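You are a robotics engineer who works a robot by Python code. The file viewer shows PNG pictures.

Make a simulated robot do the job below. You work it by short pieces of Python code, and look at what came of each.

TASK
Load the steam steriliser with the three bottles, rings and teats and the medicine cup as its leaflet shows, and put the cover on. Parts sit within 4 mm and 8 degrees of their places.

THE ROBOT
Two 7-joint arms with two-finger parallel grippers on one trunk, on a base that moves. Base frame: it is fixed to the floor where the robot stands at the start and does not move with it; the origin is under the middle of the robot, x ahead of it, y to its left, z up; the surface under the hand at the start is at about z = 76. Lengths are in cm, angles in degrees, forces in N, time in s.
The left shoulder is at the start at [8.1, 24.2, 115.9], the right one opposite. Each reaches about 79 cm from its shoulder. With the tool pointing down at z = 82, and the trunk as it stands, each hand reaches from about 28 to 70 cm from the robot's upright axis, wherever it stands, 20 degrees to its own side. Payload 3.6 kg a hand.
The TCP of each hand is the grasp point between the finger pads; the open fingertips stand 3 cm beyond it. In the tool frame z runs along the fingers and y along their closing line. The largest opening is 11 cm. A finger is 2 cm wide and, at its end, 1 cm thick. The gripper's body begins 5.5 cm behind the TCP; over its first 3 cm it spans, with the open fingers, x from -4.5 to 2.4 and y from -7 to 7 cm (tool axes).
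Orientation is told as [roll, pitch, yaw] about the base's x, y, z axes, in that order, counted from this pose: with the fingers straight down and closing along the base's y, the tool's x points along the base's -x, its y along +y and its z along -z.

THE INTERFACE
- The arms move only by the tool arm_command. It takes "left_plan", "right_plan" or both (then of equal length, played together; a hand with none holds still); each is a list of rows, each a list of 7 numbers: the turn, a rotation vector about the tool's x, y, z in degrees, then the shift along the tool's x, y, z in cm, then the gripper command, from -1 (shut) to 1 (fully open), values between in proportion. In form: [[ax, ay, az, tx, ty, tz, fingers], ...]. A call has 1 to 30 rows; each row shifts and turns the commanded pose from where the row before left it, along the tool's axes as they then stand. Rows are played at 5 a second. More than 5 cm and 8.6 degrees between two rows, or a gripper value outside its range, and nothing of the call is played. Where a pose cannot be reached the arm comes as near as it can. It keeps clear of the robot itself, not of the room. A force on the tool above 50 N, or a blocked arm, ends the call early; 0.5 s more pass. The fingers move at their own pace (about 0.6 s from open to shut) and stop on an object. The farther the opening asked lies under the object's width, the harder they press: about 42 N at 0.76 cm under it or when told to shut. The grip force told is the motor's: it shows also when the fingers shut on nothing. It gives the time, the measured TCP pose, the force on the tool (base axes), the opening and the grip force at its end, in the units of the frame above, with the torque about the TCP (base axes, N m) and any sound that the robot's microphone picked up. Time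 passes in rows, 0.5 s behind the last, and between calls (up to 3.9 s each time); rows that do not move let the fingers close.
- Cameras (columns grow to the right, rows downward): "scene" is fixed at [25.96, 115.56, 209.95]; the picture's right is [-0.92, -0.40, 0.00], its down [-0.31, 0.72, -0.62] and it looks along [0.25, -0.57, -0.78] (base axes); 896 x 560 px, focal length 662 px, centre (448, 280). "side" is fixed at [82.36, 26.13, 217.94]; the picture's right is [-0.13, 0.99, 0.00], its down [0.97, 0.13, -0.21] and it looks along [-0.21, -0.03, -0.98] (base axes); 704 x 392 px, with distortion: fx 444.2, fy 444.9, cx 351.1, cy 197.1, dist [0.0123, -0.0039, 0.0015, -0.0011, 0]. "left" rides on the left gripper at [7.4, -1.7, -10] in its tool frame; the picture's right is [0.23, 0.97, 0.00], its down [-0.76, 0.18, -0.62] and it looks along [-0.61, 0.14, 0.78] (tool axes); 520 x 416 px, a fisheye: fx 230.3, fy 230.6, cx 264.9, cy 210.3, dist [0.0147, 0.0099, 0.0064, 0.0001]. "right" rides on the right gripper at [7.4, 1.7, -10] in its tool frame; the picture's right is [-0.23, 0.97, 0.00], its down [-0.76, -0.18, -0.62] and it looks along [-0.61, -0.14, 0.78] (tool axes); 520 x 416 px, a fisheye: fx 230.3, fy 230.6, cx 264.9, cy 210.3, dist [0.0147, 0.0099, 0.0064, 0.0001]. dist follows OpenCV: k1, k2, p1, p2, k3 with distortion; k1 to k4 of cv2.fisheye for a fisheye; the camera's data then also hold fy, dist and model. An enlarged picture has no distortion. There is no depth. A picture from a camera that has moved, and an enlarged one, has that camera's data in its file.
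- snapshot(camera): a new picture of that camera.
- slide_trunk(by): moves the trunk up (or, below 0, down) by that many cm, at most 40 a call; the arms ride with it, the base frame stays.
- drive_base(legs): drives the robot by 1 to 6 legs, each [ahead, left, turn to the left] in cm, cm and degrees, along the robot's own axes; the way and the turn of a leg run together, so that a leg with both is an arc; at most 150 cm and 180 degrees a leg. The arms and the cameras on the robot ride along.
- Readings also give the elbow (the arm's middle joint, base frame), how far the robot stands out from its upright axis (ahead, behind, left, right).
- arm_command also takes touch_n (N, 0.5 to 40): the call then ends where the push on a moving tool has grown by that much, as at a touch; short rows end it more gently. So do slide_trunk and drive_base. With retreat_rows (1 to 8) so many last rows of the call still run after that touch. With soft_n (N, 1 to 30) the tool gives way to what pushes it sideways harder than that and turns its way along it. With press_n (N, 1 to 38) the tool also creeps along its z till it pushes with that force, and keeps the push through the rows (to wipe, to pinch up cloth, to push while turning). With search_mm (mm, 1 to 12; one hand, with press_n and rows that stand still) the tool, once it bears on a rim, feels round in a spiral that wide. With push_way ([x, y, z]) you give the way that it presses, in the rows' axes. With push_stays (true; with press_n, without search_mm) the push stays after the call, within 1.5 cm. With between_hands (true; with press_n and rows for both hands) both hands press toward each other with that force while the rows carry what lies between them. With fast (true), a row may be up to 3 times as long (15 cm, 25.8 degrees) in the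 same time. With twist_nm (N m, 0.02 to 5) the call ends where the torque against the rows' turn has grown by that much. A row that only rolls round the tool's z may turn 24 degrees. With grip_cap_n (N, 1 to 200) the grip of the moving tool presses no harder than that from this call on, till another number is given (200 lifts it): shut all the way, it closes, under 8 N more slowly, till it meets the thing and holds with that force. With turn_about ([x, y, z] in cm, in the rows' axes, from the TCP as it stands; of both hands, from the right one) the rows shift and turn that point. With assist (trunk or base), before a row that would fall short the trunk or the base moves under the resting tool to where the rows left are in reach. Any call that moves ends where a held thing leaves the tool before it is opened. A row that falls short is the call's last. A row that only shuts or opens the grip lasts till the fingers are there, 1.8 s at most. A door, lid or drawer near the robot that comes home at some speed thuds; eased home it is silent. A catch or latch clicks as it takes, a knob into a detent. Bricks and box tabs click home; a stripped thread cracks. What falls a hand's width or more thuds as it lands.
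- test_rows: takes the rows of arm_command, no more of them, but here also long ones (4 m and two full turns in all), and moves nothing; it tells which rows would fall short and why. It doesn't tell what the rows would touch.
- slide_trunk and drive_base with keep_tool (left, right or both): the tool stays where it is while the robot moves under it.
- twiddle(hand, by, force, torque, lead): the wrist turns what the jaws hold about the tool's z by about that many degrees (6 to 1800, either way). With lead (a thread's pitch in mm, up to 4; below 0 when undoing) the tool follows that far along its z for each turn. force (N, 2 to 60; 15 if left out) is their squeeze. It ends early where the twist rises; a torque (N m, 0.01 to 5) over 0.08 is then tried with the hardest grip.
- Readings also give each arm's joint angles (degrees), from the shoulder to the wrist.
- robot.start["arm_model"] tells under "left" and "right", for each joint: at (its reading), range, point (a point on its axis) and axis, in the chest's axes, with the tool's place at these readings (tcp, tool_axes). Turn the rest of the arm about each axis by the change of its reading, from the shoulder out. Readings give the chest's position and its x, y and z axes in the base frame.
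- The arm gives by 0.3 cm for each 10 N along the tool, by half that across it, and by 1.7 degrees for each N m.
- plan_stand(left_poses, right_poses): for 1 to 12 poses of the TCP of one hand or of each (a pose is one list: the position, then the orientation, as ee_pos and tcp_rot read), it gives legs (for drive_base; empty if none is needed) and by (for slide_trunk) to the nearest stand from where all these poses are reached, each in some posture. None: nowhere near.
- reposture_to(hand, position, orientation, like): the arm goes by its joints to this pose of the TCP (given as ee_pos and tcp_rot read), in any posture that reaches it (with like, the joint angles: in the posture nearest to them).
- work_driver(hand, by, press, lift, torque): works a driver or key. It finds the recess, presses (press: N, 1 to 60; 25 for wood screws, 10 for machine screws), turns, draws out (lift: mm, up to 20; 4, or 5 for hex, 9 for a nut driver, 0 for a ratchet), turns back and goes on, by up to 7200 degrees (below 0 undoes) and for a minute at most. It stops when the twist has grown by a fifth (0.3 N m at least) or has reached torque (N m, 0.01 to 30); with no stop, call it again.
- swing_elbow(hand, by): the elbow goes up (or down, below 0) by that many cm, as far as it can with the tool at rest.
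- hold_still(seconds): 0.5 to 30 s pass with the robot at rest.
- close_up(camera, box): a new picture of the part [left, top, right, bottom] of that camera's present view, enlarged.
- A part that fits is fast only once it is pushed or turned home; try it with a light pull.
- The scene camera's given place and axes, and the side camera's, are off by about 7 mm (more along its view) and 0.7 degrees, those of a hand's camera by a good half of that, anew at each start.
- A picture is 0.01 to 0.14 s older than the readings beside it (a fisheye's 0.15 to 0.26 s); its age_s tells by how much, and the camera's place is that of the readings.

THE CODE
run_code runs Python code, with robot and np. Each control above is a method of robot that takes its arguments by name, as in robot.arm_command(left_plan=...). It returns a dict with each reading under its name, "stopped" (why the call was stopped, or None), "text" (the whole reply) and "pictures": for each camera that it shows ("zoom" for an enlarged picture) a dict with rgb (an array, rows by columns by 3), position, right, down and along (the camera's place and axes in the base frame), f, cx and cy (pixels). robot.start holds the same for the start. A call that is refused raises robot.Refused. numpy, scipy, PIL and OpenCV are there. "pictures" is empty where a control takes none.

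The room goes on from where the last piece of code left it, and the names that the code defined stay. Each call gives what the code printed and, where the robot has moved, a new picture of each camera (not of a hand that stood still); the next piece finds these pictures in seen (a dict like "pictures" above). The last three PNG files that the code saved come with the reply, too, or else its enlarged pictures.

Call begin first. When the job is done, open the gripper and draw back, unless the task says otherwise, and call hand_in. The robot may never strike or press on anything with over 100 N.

Request:
begin()

```text
The code runs in /workdir/runs/start0.
t: 0.0
left_ee_pos: [34.88, -1.37, 109.88]
left_tcp_rot: [0.0, 0.0, 0.0]
left_ft_force: [-0.5, 0.8, 0.2]
left_ft_torque: [0.03, -0.04, 0.01]
left_width: 10.99
left_gripper_force: 0.0
left_joint angles: [133.3, 11.3, -97.1, 110.3, 149.8, -95.0, 122.7]
left_elbow: [34.34, 27.48, 133.01]
right_ee_pos: [28.3, -37.63, 114.5]
right_tcp_rot: [0.0, 0.0, 0.1]
right_ft_force: [0.7, -0.3, 0.5]
right_ft_torque: [0.0, 0.01, -0.01]
right_width: 10.99
right_gripper_force: 0.1
right_joint angles: [35.8, 137.9, -11.4, 131.7, 163.9, -92.9, 47.8]
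right_elbow: [0.68, -45.12, 137.69]
trunk travel left (down, up): [-27.5, 48.8]
robot x, y, heading: [0.31, -0.03, -0.1]
stands out: [42.2, 27.0, 33.2, 53.1]
chest position: [6.2, -0.06, 116.28]
chest axes: [[0.9852, 0.0, -0.1712], [0.0, 1.0, 0.0002], [0.1712, -0.0002, 0.9852]]
at 0 s; pictures: scene, right, left, side
```

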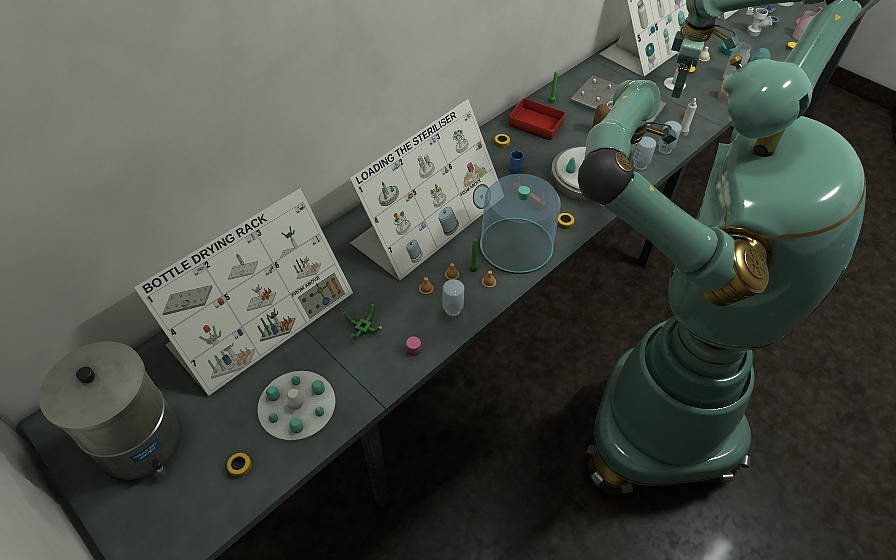

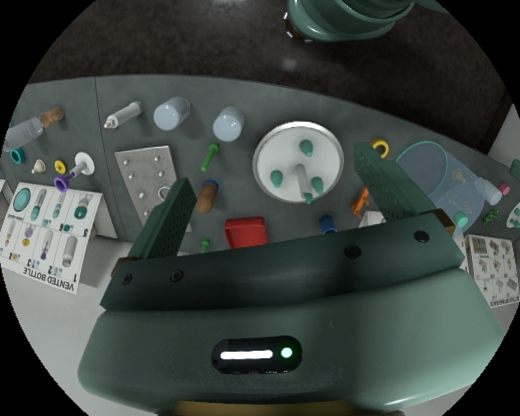

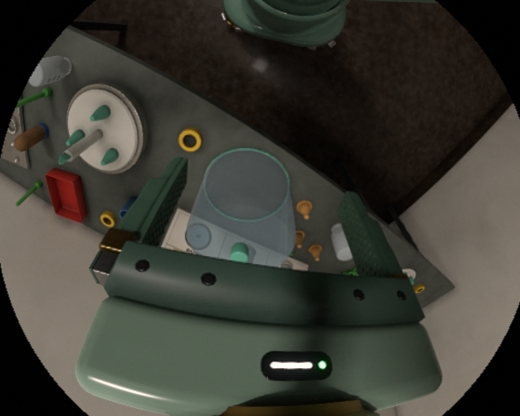

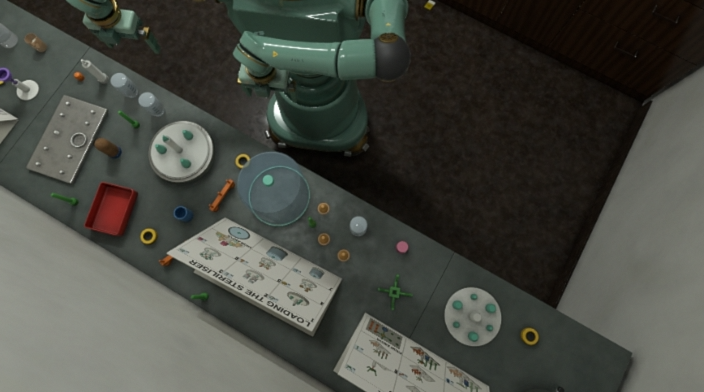

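```python
import numpy as np, cv2
from PIL import Image
print(robot.start.keys())
print(robot.start['arm_model'])
for k,v in robot.start['pictures'].items(): print(k,{a:b for a,b in v.items() if a!='rgb'})
r=robot.close_up(camera='scene',box=[345,90,510,285])
z=r['pictures']['zoom']; print(z['rgb'].shape,{a:b for a,b in z.items() if a!='rgb'})
r=robot.close_up(camera='side',box=[160,210,350,340])
```

```text
dict_keys(['stopped', 'text', 't', 'left_ee_pos', 'left_tcp_rot', 'left_ft_force', 'left_ft_torque', 'left_width', 'left_gripper_force', 'left_joint angles', 'left_elbow', 'right_ee_pos', 'right_tcp_rot', 'right_ft_force', 'right_ft_torque', 'right_width', 'right_gripper_force', 'right_joint angles', 'right_elbow', 'trunk travel left (down, up)', 'robot x, y, heading', 'stands out', 'chest position', 'chest axes', 'pictures', 'arm_model'])
{'left': {'at': [133.32, 11.27, -97.12, 110.35, 149.79, -95.03, 122.7], 'range': [[-66.0, 170.0], [-23.0, 147.0], [-147.0, 147.0], [2.0, 144.0], [-164.0, 164.0], [-164.0, 164.0], [-172.0, 172.0]], 'point': [[1.95, 17.39, 0.02], [1.95, 24.19, 0.02], [8.63, 26.02, 6.32], [24.86, 27.45, 21.14], [26.71, 17.96, 21.24], [26.0, -1.24, 17.45], [26.94, -1.24, 12.03]], 'axis': [[0.0, -1.0, 0.0002], [-0.6864, 0.0001, 0.7273], [-0.7132, -0.1955, -0.6731], [0.6635, 0.1214, -0.7383], [0.0361, 0.9804, 0.1936], [-0.804, 0.4671, 0.3679], [-0.1714, -0.0001, 0.9852]], 'slides': [False, False, False, False, False, False, False], 'tcp': [29.26, -1.23, -1.27], 'tool_axes': [[-0.9852, -0.0009, -0.1714], [-0.0009, 1.0, -0.0001], [0.1714, 0.0001, -0.9852]]}, 'right': {'at': [35.83, 137.9, -11.38, 131.67, 163.86, -92.93, 47.84], 'range': [[-66.0, 170.0], [-23.0, 147.0], [-147.0, 147.0], [2.0, 144.0], [-164.0, 164.0], [-164.0, 164.0], [-172.0, 172.0]], 'point':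 [[1.95, -17.35, 0.02], [1.95, -24.15, 0.02], [-2.12, -30.43, 5.65], [-9.07, -45.49, 20.15], [0.34, -44.14, 21.9], [18.76, -37.55, 20.9], [19.7, -37.55, 15.48]], 'axis': [[0.0, -1.0, 0.0002], [-0.8105, -0.0001, -0.5857], [-0.4346, -0.6703, 0.6015], [-0.225, 0.7275, 0.6481], [0.9404, 0.3363, -0.051], [0.7189, -0.5809, -0.3818], [0.1721, -0.0006, -0.9851]], 'slides': [False, False, False, False, False, False, False], 'tcp': [22.03, -37.56, 2.18], 'tool_axes': [[-0.9851, -0.0009, -0.1721], [-0.0008, 1.0, -0.0008], [0.1721, -0.0006, -0.9851]]}}
scene {'position': array([ 25.96, 115.56, 209.95]), 'right': array([-0.9177, -0.3974,  0.    ]), 'down': array([-0.3103,  0.7167, -0.6245]), 'along': array([ 0.2482, -0.5731, -0.781 ]), 'f': 662.0, 'cx': 448.0, 'cy': 280.0, 'age_s': 0.053}
right {'position': array([ 20.98, -35.82, 124.51]), 'right': array([ 2.261e-01,  9.742e-01, -9.000e-04]), 'down': array([ 0.7611, -0.1761,  0.6242]), 'along': array([ 0.6078, -0.1418, -0.7813]), 'f': 230.3, 'cx': 264.9, 'cy': 210.3, 'fy': 230.6, 'dist': array([0.0147, 0.0099, 0.0064, 0.0001]), 'model': 'fisheye', 'age_s': 0.201}
left {'position': array([ 27.45,  -3.07, 119.86]), 'right': array([-0.2286,  0.9735, -0.0014]), 'down': array([0.7611, 0.1795, 0.6233]), 'along': array([ 0.6071,  0.1415, -0.7819]), 'f': 230.3, 'cx': 264.9, 'cy': 210.3, 'fy': 230.6, 'dist': array([0.0147, 0.0099, 0.0064, 0.0001]), 'model': 'fisheye', 'age_s': 0.211}
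side {'position': array([ 82.36,  26.13, 217.94]), 'right': array([-0.1337,  0.991 ,  0.    ]), 'down': array([ 0.9681,  0.1306, -0.2139]), 'along': array([-0.2119, -0.0286, -0.9769]), 'f': 444.2, 'cx': 351.1, 'cy': 197.1, 'fy': 444.9, 'dist': array([ 0.0123, -0.0039,  0.0015, -0.0011,  0.    ]), 'model': 'radial', 'age_s': 0.036}
(560, 896, 3) {'position': array([ 25.96, 115.56, 209.95]), 'right': array([-0.9177, -0.3974,  0.    ]), 'down': array([-0.3103,  0.7167, -0.6245]), 'along': array([ 0.2482, -0.5731, -0.781 ]), 'f': 1901.0, 'cx': 506.9, 'cy': 545.6, 'age_s': 0.053}
at 0 s; pictures: 002_zoom.png, 003_zoom.png
```

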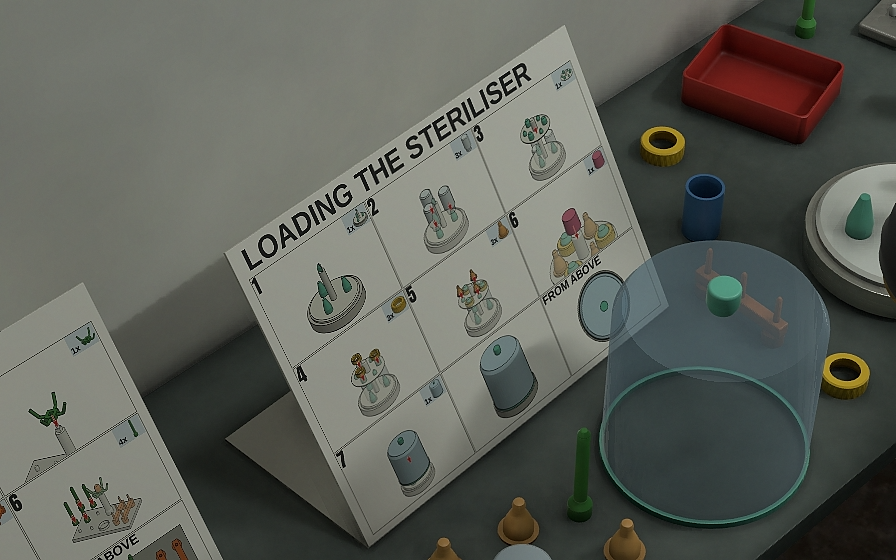

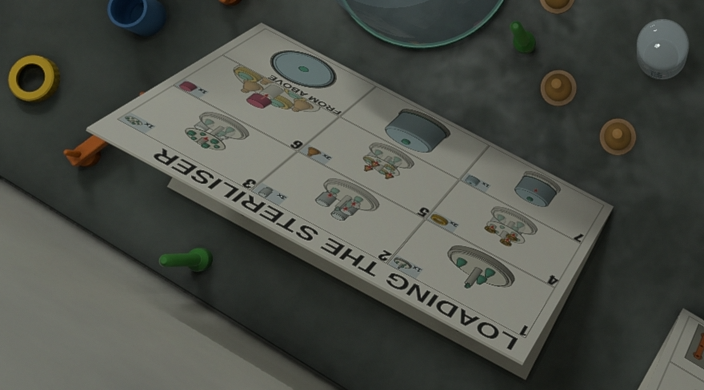

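```python
for b in [[360,160,420,215],[400,135,460,190],[435,115,495,170]]:
    r=robot.close_up(camera='scene',box=b)
```

```text
at 0 s; pictures: 004_zoom.png, 005_zoom.png, 006_zoom.png
```

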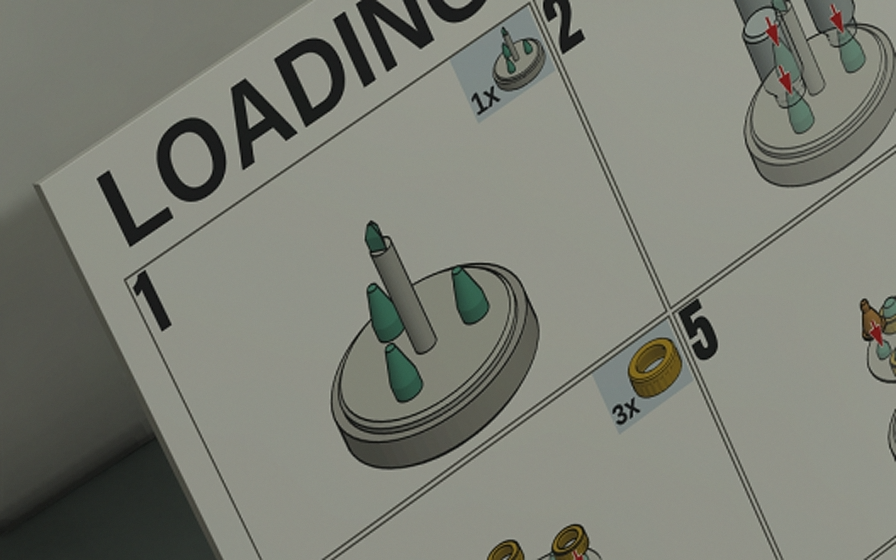

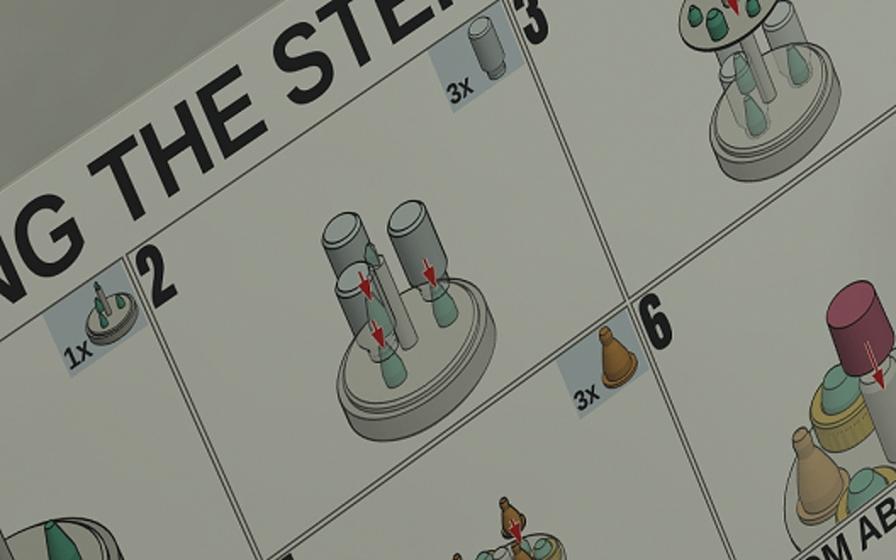

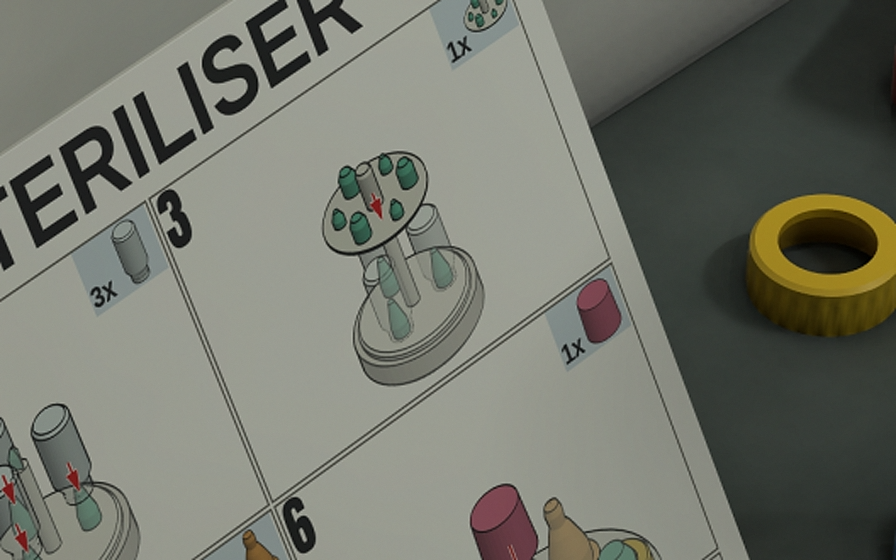

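```python
for b in [[375,188,445,245],[445,135,505,195],[390,190,490,270]]:
    r=robot.close_up(camera='scene',box=b)
```

```text
at 0 s; pictures: 007_zoom.png, 008_zoom.png, 009_zoom.png
```

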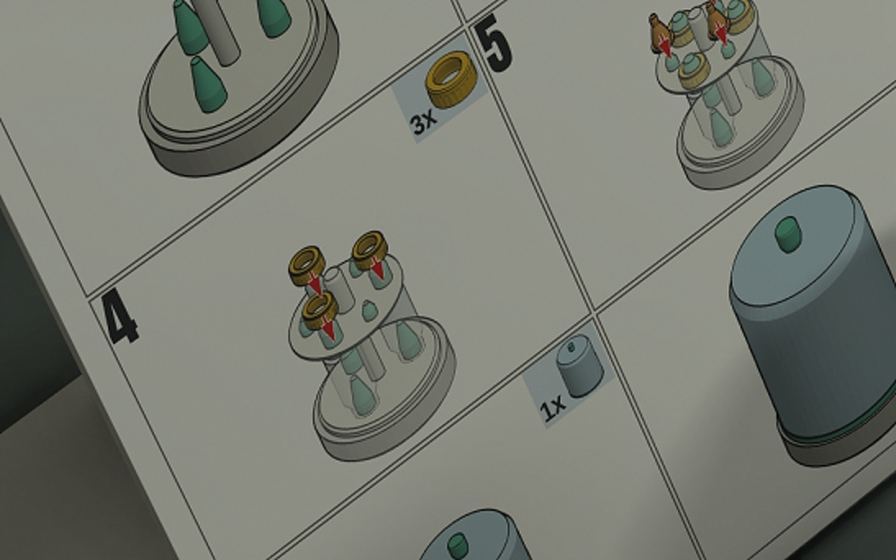

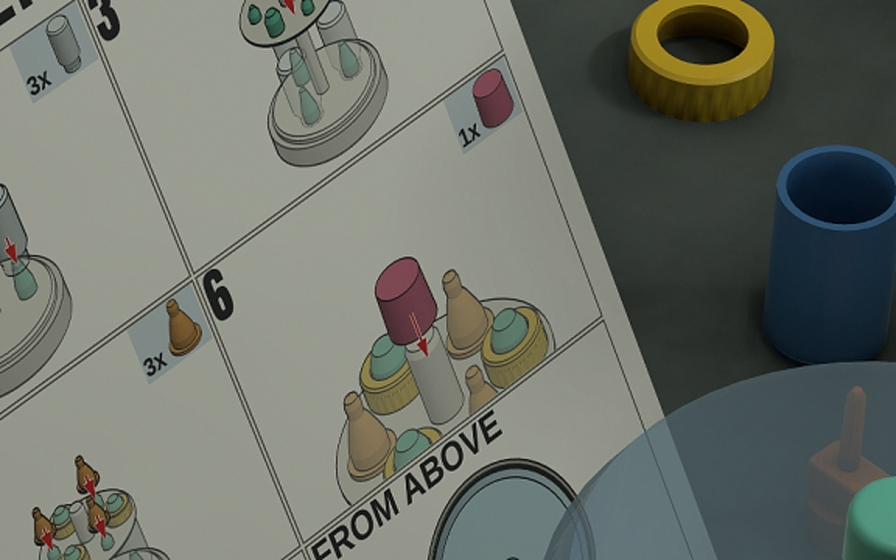

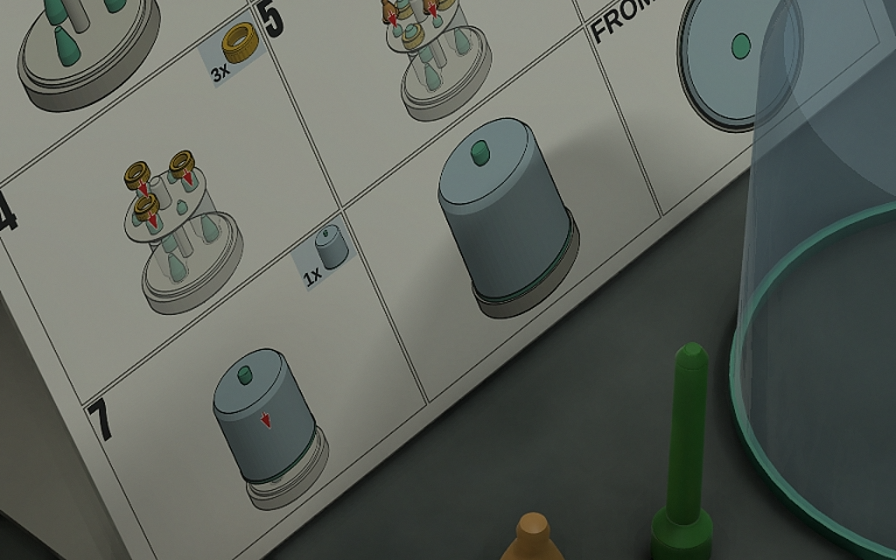

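```python
r=robot.close_up(camera='side',box=[90,60,270,200])
r=robot.close_up(camera='side',box=[220,130,430,280])
r=robot.close_up(camera='side',box=[420,270,560,360])
```

```text
at 0 s; pictures: 010_zoom.png, 011_zoom.png, 012_zoom.png
```

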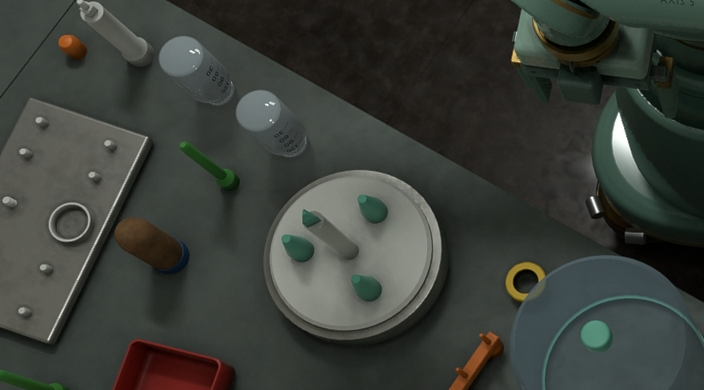

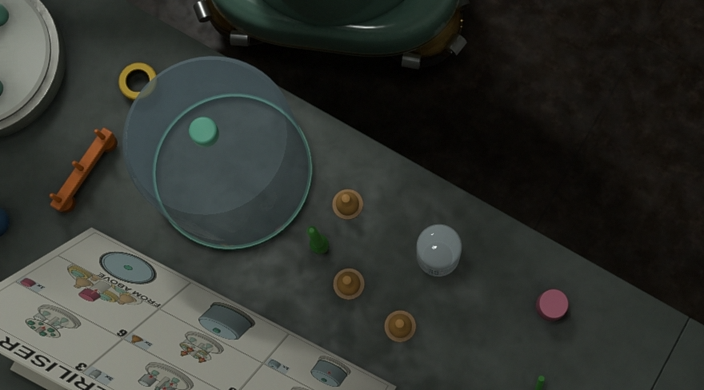

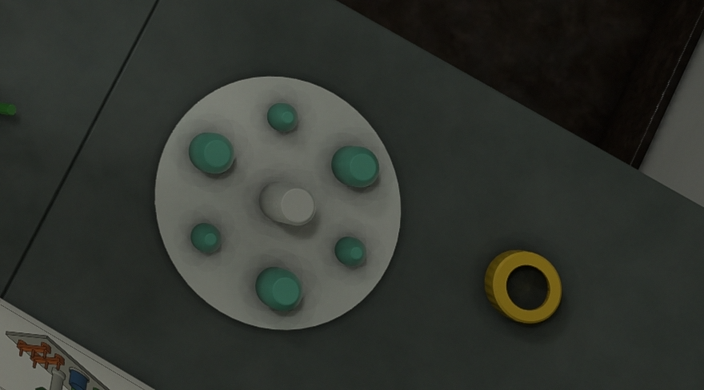

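```python
r=robot.close_up(camera='scene',box=[215,355,365,485])
r=robot.close_up(camera='scene',box=[395,245,515,365])
r=robot.close_up(camera='scene',box=[540,90,720,210])
```

```text
at 0 s; pictures: 013_zoom.png, 014_zoom.png, 015_zoom.png
```

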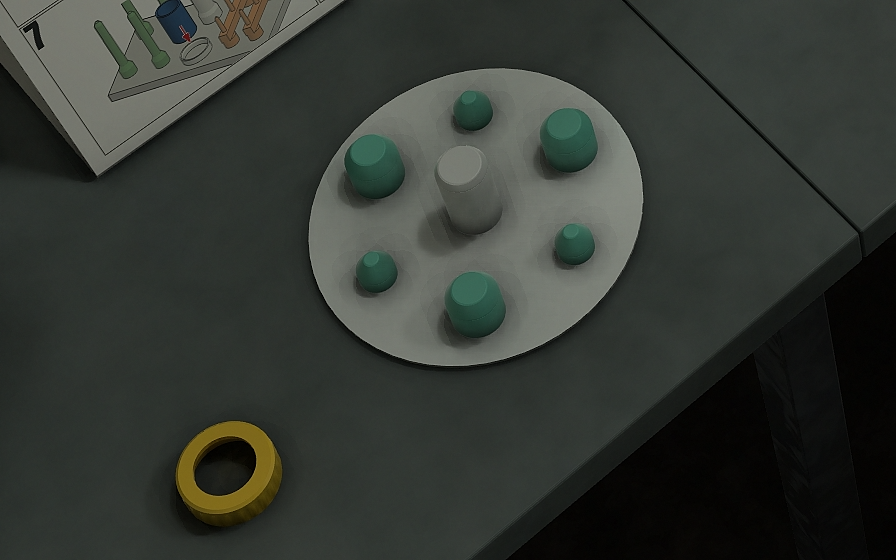

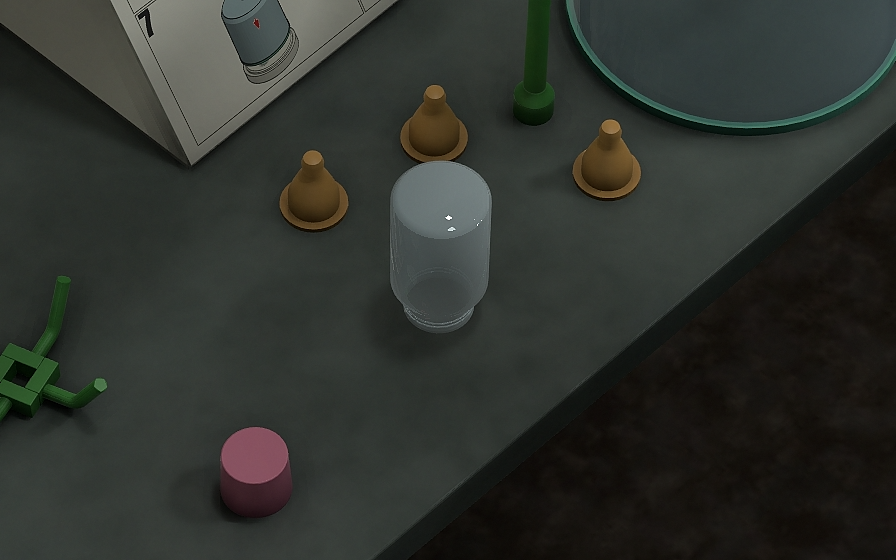

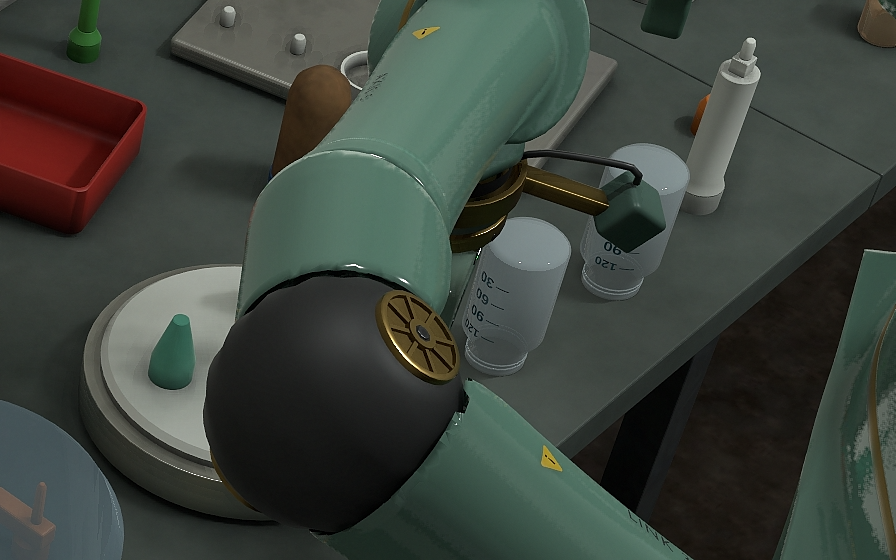

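```python
r=robot.close_up(camera='right',box=[240,110,360,215])
r=robot.close_up(camera='left',box=[45,75,165,185])
r=robot.close_up(camera='right',box=[140,80,260,160])
```

```text
at 0 s; pictures: 016_zoom.png, 017_zoom.png, 018_zoom.png
```

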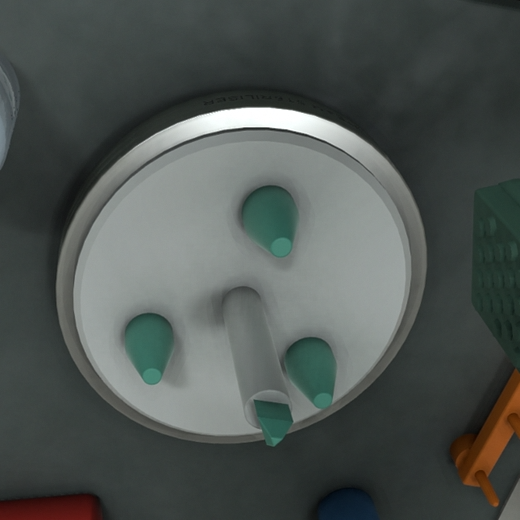

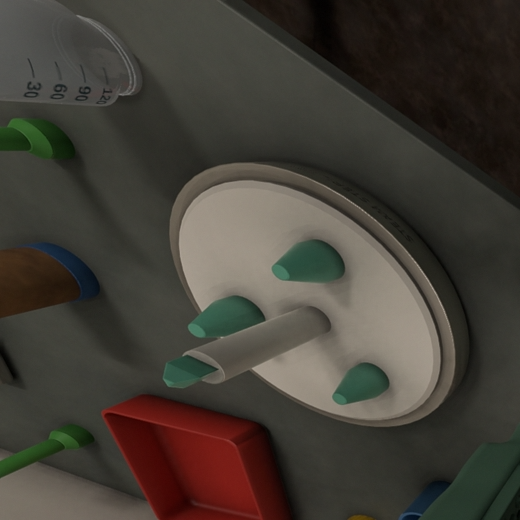

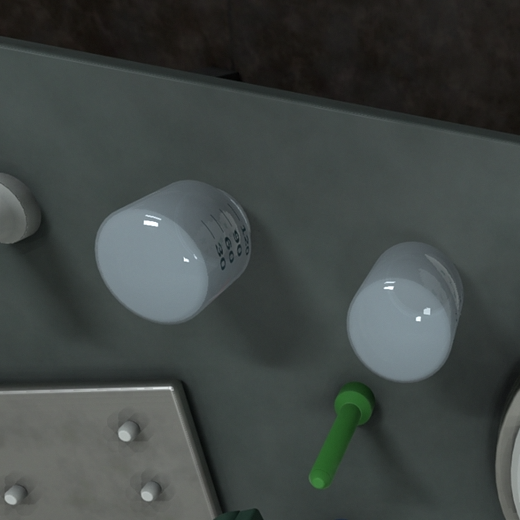

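```python
from scipy.spatial.transform import Rotation as Rot
from scipy.optimize import least_squares
np.set_printoptions(precision=2,suppress=True,linewidth=150)
def camR(c): 
    M=np.array([c['right'],c['down'],c['along']],float)
    U,_,Vt=np.linalg.svd(M); return U@Vt
def ray(c,u,v):
    f=c['f']; fy=c.get('fy',f); m=c.get('model')
    K=np.array([[f,0,c['cx']],[0,fy,c['cy']],[0,0,1.]])
    if m=='fisheye':
        x=(u-c['cx'])/f; y=(v-c['cy'])/fy; td=np.hypot(x,y); k=c['dist']; t=td
        for _ in range(20): t=td/(1+k[0]*t**2+k[1]*t**4+k[2]*t**6+k[3]*t**8)
        d=np.array([np.sin(t)*x/max(td,1e-9),np.sin(t)*y/max(td,1e-9),np.cos(t)])
    elif m=='radial':
        p=cv2.undistortPoints(np.array([[[u,v]]],float),K,np.array(c['dist']))[0,0]; d=np.array([p[0],p[1],1])
    else: d=np.array([(u-c['cx'])/f,(v-c['cy'])/fy,1])
    d=camR(c).T@d; return np.array(c['position'],float),d/np.linalg.norm(d)
def proj(c,P):
    P=np.atleast_2d(np.array(P,float)); q=(P-c['position'])@camR(c).T
    f=c['f']; fy=c.get('fy',f); m=c.get('model')
    if m=='fisheye':
        r=np.hypot(q[:,0],q[:,1]); t=np.arctan2(r,q[:,2]); k=c['dist']
        td=t*(1+k[0]*t**2+k[1]*t**4+k[2]*t**6+k[3]*t**8); x=q[:,0]/r*td; y=q[:,1]/r*td
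    else:
        x=q[:,0]/q[:,2]; y=q[:,1]/q[:,2]
        if m=='radial':
            k1,k2,p1,p2,k3=c['dist']; r2=x*x+y*y; s=1+k1*r2+k2*r2**2+k3*r2**3
            x,y=x*s+2*p1*x*y+p2*(r2+2*x*x),y*s+p1*(r2+2*y*y)+2*p2*x*y
    return np.stack([f*x+c['cx'],fy*y+c['cy']],1)
def onz(c,u,v,z):
    o,d=ray(c,u,v); return o+d*(z-o[2])/d[2]
def tri(obs):
    A=np.zeros((3,3));b=np.zeros(3);rs=[]
    for c,u,v in obs:
        o,d=ray(c,u,v); M=np.eye(3)-np.outer(d,d); A+=M;b+=M@o; rs.append((o,M))
    p=np.linalg.solve(A,b); return p,[round(float(np.linalg.norm(M@(p-o))),2) for o,M in rs]
S=robot.start['pictures']; sc=S['scene']; sd=S['side']; L0=S['left']; R0=S['right']
pts={'ringA(far left)':((238.5,462),(530.5,336.5)),'ringB':((566.5,218.5),(242.5,160)),'ringC':((502.5,138.5),(148.5,236)),
'cup':((413,343.5),(402.5,246.5)),'knob':((523.5,191.5),(267.5,180)),'hub':((291.5,393.5),(477,317)),
'teat1':((489,272),(323,206.5)),'teat2':((452,263),(323.5,238.5)),'teat3':((425.5,278),(343.5,254.5)),'bot3':((453.5,287.5),(358,224))}
for k,(a,b) in pts.items(): print(k,*tri([(sc,*a),(sd,*b)]))
for k,(a,b) in {'bot1':((118,80),(167.5,116)),'bot2':((146,100),(226,128)),'post':((163.5,139),(309.5,201))}.items(): print(k,*tri([(sd,*a),(R0,*b)]))
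print('table edge',onz(sd,0,0,76),onz(sd,20,0,76),onz(sd,453,253,76),onz(sd,630,353,76),onz(sc,386,408,76),onz(sc,207,560,76),onz(sc,725,127,76))
print('leaflet',tri([(sc,349.5,179),(sd,312,335)]),tri([(sc,468,100),(sd,168,254)]),tri([(sc,399,280),(sd,341,279)]),onz(sd,226,217,76))
```

```text
ringA(far left) [87.58 81.04 79.48] [0.5, 0.5]
ringB [ 45.62 -14.02  79.04] [1.03, 1.03]
ringC [ 73.67 -38.53  79.09] [0.83, 0.83]
cup [66.52 40.43 80.05] [0.82, 0.82]
knob [55.22 -0.78 97.07] [0.93, 0.93]
hub [84.34 64.12 82.64] [0.75, 0.75]
teat1 [57.67 14.3  81.54] [0.87, 0.87]
teat2 [67.39 15.83 82.  ] [0.62, 0.62]
teat3 [71.49 22.65 81.71] [0.75, 0.75]
bot3 [62.44 25.89 86.36] [0.87, 0.87]
bot1 [ 26.38 -54.77  87.94] [0.92, 0.92]
bot2 [ 31.51 -45.36  87.38] [0.47, 0.47]
post [ 45.19 -34.07  93.49] [0.5, 0.5]
table edge [  -3.51 -112.59   76.  ] [  -4.48 -105.55   76.  ] [65.23 56.54 76.  ] [ 87.93 112.08  76.  ] [66.68 56.54 76.  ] [83.76 99.5  76.  ] [ 12.48 -74.84  76.  ]
leaflet (array([ 93.45,  17.91, 102.61]), [0.17, 0.17]) (array([ 78.95, -21.51, 102.9 ]), [0.57, 0.57]) (array([78.83, 22.87, 77.53]), [0.88, 0.88]) [ 63.47 -17.23  76.  ]
at 0 s; pictures: none, as the robot has not moved
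```

```python
import pickle, time
R0m=np.diag([-1.,1,-1])
def rpy2R(rpy): return Rot.from_euler('xyz',rpy,degrees=True).as_matrix()@R0m
def R2rpy(R): return Rot.from_matrix(R@R0m.T).as_euler('xyz',degrees=True)
ST=dict(robot.start); GR={'left':1.0,'right':1.0}
def upd(r):
    for k,v in r.items():
        if k not in('pictures',): ST[k]=v
    return r
def pose(h): return np.array(ST[h+'_ee_pos'],float),rpy2R(ST[h+'_tcp_rot'])
def brief(h,r=None):
    print(h,'pos',np.array(ST[h+'_ee_pos']),'rot',np.array(ST[h+'_tcp_rot']),'F',np.array(ST[h+'_ft_force']),'T',np.array(ST[h+'_ft_torque']),'w',ST[h+'_width'],'g',ST[h+'_gripper_force'],'stop',ST.get('stopped'))
    if r is not None:
        for l in r['text'].split('\n'):
            if not any(l.startswith(k) for k in ('t:','left_','right_','trunk travel','robot x','stands out','chest','at ')): print('   >',l)
def mkrows(p0,Ra,p1,Rb,g,step=4.0,astep=8.0,nmin=1):
    rv=Rot.from_matrix(Ra.T@Rb).as_rotvec(); d=np.array(p1,float)-p0
    n=int(max(nmin,np.ceil(np.linalg.norm(d)/step),np.ceil(np.degrees(np.linalg.norm(rv))/astep)))
    rows=[];R=Ra.copy();dR=Rot.from_rotvec(rv/n).as_matrix()
    for i in range(n):
        rows.append([*map(float,np.degrees(rv/n)),*map(float,R.T@d/n),float(g)]); R=R@dR
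    return rows
def path_rows(h,wps,g=None,step=4.0,astep=8.0):
    p,R=pose(h); g=GR[h] if g is None else g; rows=[]
    for w in wps:
        p1=np.array(w[0],float); R1=R if w[1] is None else (rpy2R(w[1]) if np.ndim(w[1])==1 else w[1])
        rows+=mkrows(p,R,p1,R1,g,step,astep); p,R=p1,R1
    return rows
def run(h,rows,**kw):
    r=None
    for i in range(0,len(rows),30):
        r=upd(robot.arm_command(**{h+'_plan':rows[i:i+30]},**kw))
        GR[h]=rows[min(i+29,len(rows)-1)][6]
        if r['stopped']: break
    return r
def go(h,p,rpy=None,g=None,step=4.0,astep=8.0,quiet=False,**kw):
    r=run(h,path_rows(h,[(p,rpy)],g,step,astep),**kw)
    if not quiet or r['stopped']: brief(h,r)
    return r
def test(h,wps):
    rows=path_rows(h,wps,step=400,astep=179)
    r=robot.test_rows(**{h+'_plan':rows}); print(r['text']); return r
TH=np.radians(-22.2); U=np.array([np.cos(TH),np.sin(TH),0]); W=np.array([-np.sin(TH),np.cos(TH),0]); Z=np.array([0,0,1.])
def uw(u,w,z): return U*u+W*w+Z*z
def touw(p): return np.array([p@U,p@W,p[2]])
def drive_to(u,w,hd=-22.2,**kw):
    x,y,h=ST['robot x, y, heading']; t=uw(u,w,0)[:2]-np.array([x,y]); a=np.radians(h)
    leg=[float(t[0]*np.cos(a)+t[1]*np.sin(a)),float(-t[0]*np.sin(a)+t[1]*np.cos(a)),float(hd-h)]
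    r=upd(robot.drive_base(legs=[leg],**kw)); x,y,h=ST['robot x, y, heading']; print('base',touw(np.array([x,y,0]))[:2],h,r['stopped']); return r
r=upd(robot.drive_base(legs=[[0,0,-22.1]])); print(r['text'])
r=drive_to(4,-12); print(r['text'])
```

```text
t: 1.7
left_ee_pos: [31.79, -14.35, 109.77]
left_tcp_rot: [0.0, 0.1, -22.1]
left_ft_force: [0.5, -0.1, 0.8]
left_ft_torque: [0.0, -0.01, -0.01]
left_width: 10.99
left_gripper_force: 0.0
left_joint angles: [133.4, 11.2, -97.1, 110.3, 149.9, -95.0, 122.7]
left_elbow: [42.09, 12.52, 132.72]
right_ee_pos: [11.95, -45.52, 114.41]
right_tcp_rot: [0.0, 0.1, -22.2]
right_ft_force: [-1.5, 0.4, 0.1]
right_ft_torque: [-0.01, 0.02, -0.01]
right_width: 10.99
right_gripper_force: 0.0
right_joint angles: [35.9, 137.9, -11.4, 131.7, 163.8, -92.9, 47.8]
right_elbow: [-16.66, -42.29, 137.55]
trunk travel left (down, up): [-27.5, 48.8]
robot x, y, heading: [-0.01, 0.05, -22.4]
stands out: [42.2, 30.3, 33.3, 53.1]
chest position: [5.77, -2.38, 116.24]
chest axes: [[0.9119, -0.3729, -0.1713], [0.3785, 0.9256, -0.0001], [0.1586, -0.0648, 0.9852]]
base [  3.86 -12.5 ] -22.1 None
t: 3.3
left_ee_pos: [30.91, -27.3, 109.79]
left_tcp_rot: [0.1, 0.2, -22.0]
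left_ft_force: [-0.7, 0.1, -0.2]
left_ft_torque: [0.02, 0.02, -0.01]
left_width: 10.99
left_gripper_force: 0.1
left_joint angles: [133.3, 11.2, -97.1, 110.3, 149.9, -95.0, 122.7]
left_elbow: [41.04, -0.43, 132.67]
right_ee_pos: [11.18, -58.46, 114.43]
right_tcp_rot: [0.1, 0.1, -22.1]
right_ft_force: [-0.2, 0.1, 0.9]
right_ft_torque: [0.04, -0.01, -0.01]
right_width: 10.99
right_gripper_force: 0.0
right_joint angles: [35.8, 137.9, -11.4, 131.7, 163.8, -92.9, 47.8]
right_elbow: [-17.47, -55.55, 137.54]
trunk travel left (down, up): [-27.5, 48.8]
robot x, y, heading: [-1.15, -13.03, -22.1]
stands out: [42.2, 31.4, 33.1, 53.3]
chest position: [4.75, -15.37, 116.15]
chest axes: [[0.9125, -0.3712, -0.1716], [0.3771, 0.9262, 0.0015], [0.1584, -0.0661, 0.9852]]
at 3 s; pictures: scene, right, left, side
```

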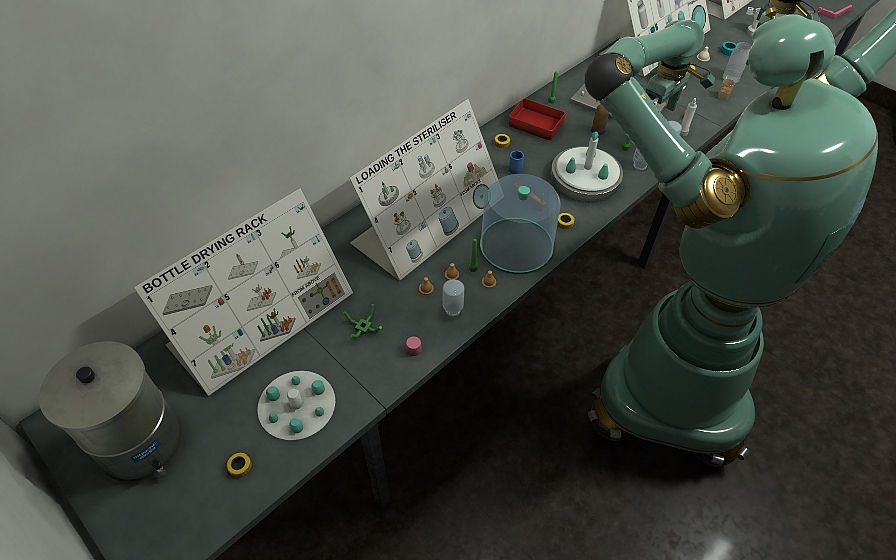

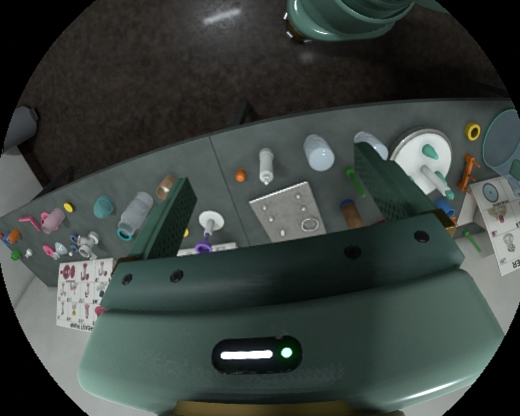

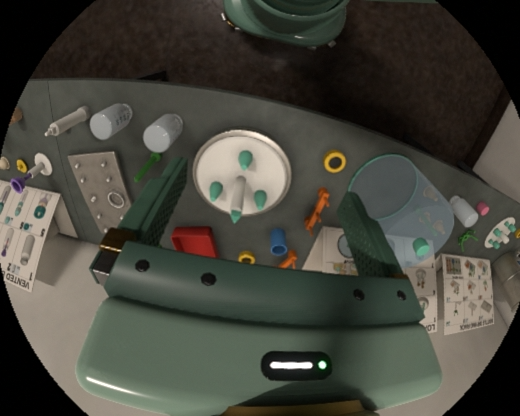

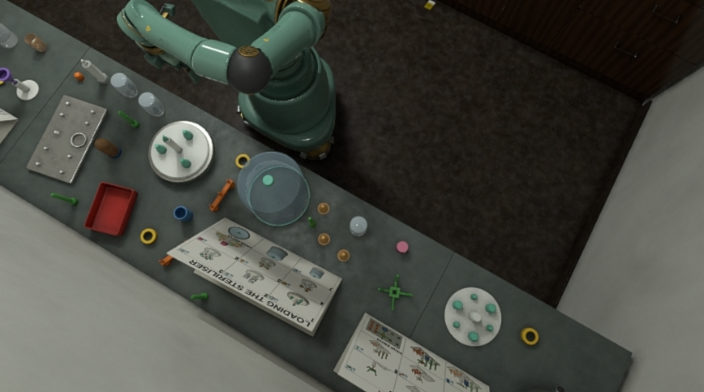

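```python
VIEWS=[]
MOUNT={'left':np.array([7.4,-1.7,-10.]),'right':np.array([7.4,1.7,-10.])}
def snap(cam):
    r=robot.snapshot(camera=cam); return r['pictures'][cam]
def look(cam,P,half=45,tag='',aspect=1.0):
    c=snap(cam); u,v=proj(c,P)[0]; H,Wd=c['rgb'].shape[:2]
    u=float(np.clip(u,half*aspect,Wd-half*aspect)); v=float(np.clip(v,half,H-half))
    r=robot.close_up(camera=cam,box=[int(round(u-half*aspect)),int(round(v-half)),int(round(u+half*aspect)),int(round(v+half))]); z=dict(r['pictures']['zoom'])
    z['cam']=cam; z['tag']=tag; z['id']=len(VIEWS)
    if cam in GR: z['tp'],z['tR']=pose(cam)
    VIEWS.append(z); return z
def save(img,name): Image.fromarray(np.ascontiguousarray(img).astype(np.uint8)).save(name)
def mosaic(imgs,name,cols=3):
    h=max(i.shape[0] for i in imgs); w=max(i.shape[1] for i in imgs); rows=(len(imgs)+cols-1)//cols
    M=np.zeros((rows*h,min(cols,len(imgs))*w,3),np.uint8)
    for k,i in enumerate(imgs): M[(k//cols)*h:(k//cols)*h+i.shape[0],(k%cols)*w:(k%cols)*w+i.shape[1]]=i
    save(M,name)
C0=np.array([45.2,-34.0,82])
r=robot.snapshot(camera='left'); print(r.keys()); print(r['text'])
test('left',[(uw(52,-14.5,104),[0,0,-22]),(uw(52,-14.5,104),[0,0,-82]),(uw(52,-14.5,104),[0,0,-142]),(uw(52,-14.5,104),[0,0,-22]),(uw(52,-14.5,104),[0,0,38]),(uw(52,-14.5,104),[0,0,98])])
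z0=look('left',C0,45)
go('left',uw(50,-14.5,104),[0,0,-22]); print(ST['left_joint angles'],uw(50,-14.5,104))
z1=look('left',C0,50)
print({a:b for a,b in z1.items() if a!='rgb'})
mosaic([z0['rgb'],z1['rgb']],'m.png')
```

```text
dict_keys(['stopped', 'text', 'taken', 'pictures'])
taken
left hand would fall short: row 6 (row 6: joint 5, 7 at its end (1 is at the shoulder); short by 0.1 cm and 25.0 degrees; another posture of the arm reaches the last pose; with assist the robot looks for a place from which the rows are in reach)
left pos [ 40.9  -32.32 104.24] rot [  0.    0.1 -22. ] F [-0.1  0.2 -0.5] T [-0.03  0.    0.  ] w 10.99 g 0.1 stop None
   > left joints allow a turn about the tool's z of: [320.0, -90.0]
[120.9, 7.1, -102.3, 89.4, 141.0, -97.6, 108.2] [ 40.81 -32.32 104.  ]
{'position': array([ 33.24, -31.13, 114.14]), 'right': array([0.16, 0.99, 0.  ]), 'down': array([ 0.77, -0.12,  0.62]), 'along': array([ 0.62, -0.1 , -0.78]), 'f': 1046.0, 'cx': 296.1, 'cy': 616.7, 'age_s': 0.22, 'cam': 'left', 'tag': '', 'id': 1, 'tp': array([ 40.9 , -32.32, 104.24]), 'tR': array([[-0.93,  0.37, -0.  ],
       [ 0.37,  0.93,  0.  ],
       [ 0.  ,  0.  , -1.  ]])}
at 5 s; pictures: scene, left, side, m.png
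```

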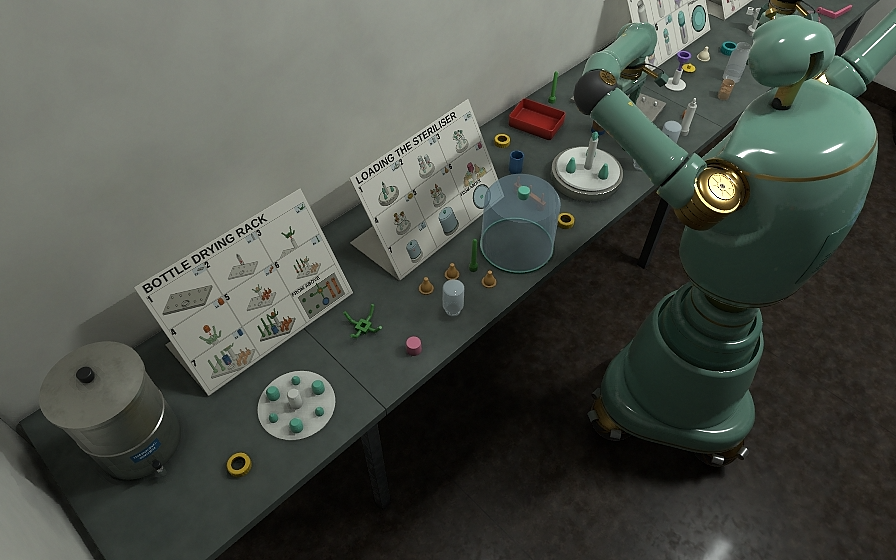

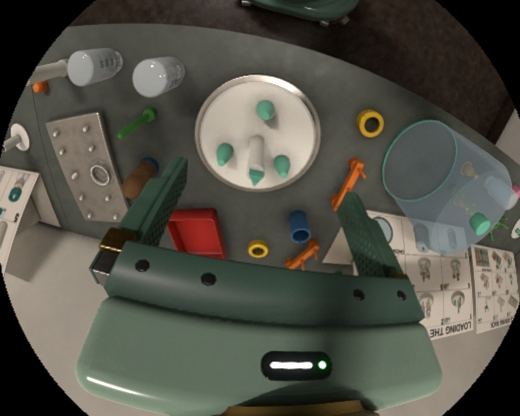

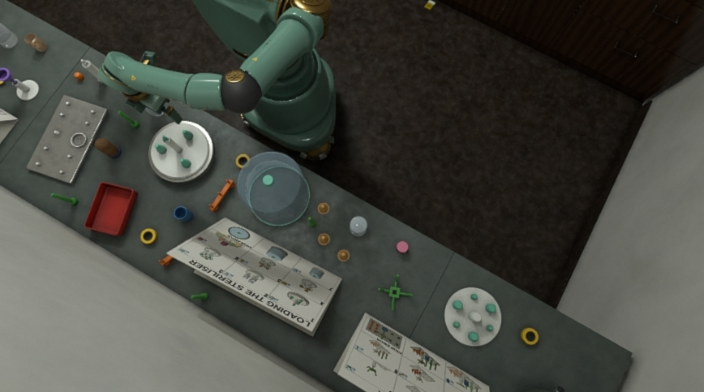

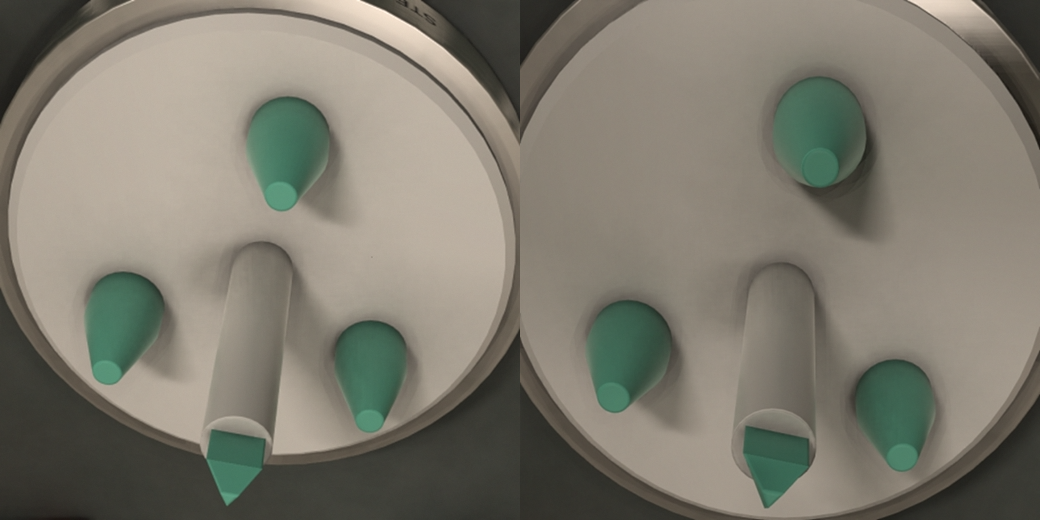

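```python
vs=[z0,z1]
for p,y in [((58,-14.5,102),-22),((54.5,-14.5,102),38),((54.5,-14.5,102),-82),((54.5,-14.5,102),-142),((54.5,-14.5,102),-202),((54.5,-9,106),-112),((54.5,-20,102),-22)]:
    r=go('left',uw(*p),[0,0,y],quiet=True)
    print(ST['left_ee_pos'],ST['left_tcp_rot'],ST['left_joint angles'])
    if r['stopped']: break
    vs.append(look('left',C0+[0,0,3],55,'ster'))
mosaic([v['rgb'] for v in vs],'m.png')
```

```text
[48.0, -35.13, 102.09] [0.1, 0.0, -22.0] [114.1, 1.7, -102.5, 68.1, 139.2, -101.8, 95.6]
[45.07, -34.22, 101.96] [-0.1, -0.1, 38.0] [124.5, 1.2, -115.3, 77.9, 145.9, -87.3, 152.3]
[45.04, -34.0, 101.93] [0.0, -0.1, -82.1] [106.6, 5.7, -89.8, 78.5, 133.1, -112.4, 49.7]
[44.79, -33.98, 101.99] [0.0, 0.0, -142.1] [98.7, 4.9, -78.8, 78.6, 130.9, -125.5, -2.4]
[45.07, -34.04, 101.93] [0.1, -0.1, 158.0] [91.3, 2.5, -68.3, 77.9, 130.3, -139.5, -54.7]
[47.09, -28.93, 106.07] [0.4, -0.1, -111.6] [110.3, 14.9, -87.6, 85.5, 139.0, -117.6, 21.5]
[42.87, -39.04, 101.87] [0.3, 0.4, -22.2] [118.3, -7.0, -107.9, 66.6, 144.5, -96.2, 97.3]
at 21 s; pictures: scene, left, side, m.png
```

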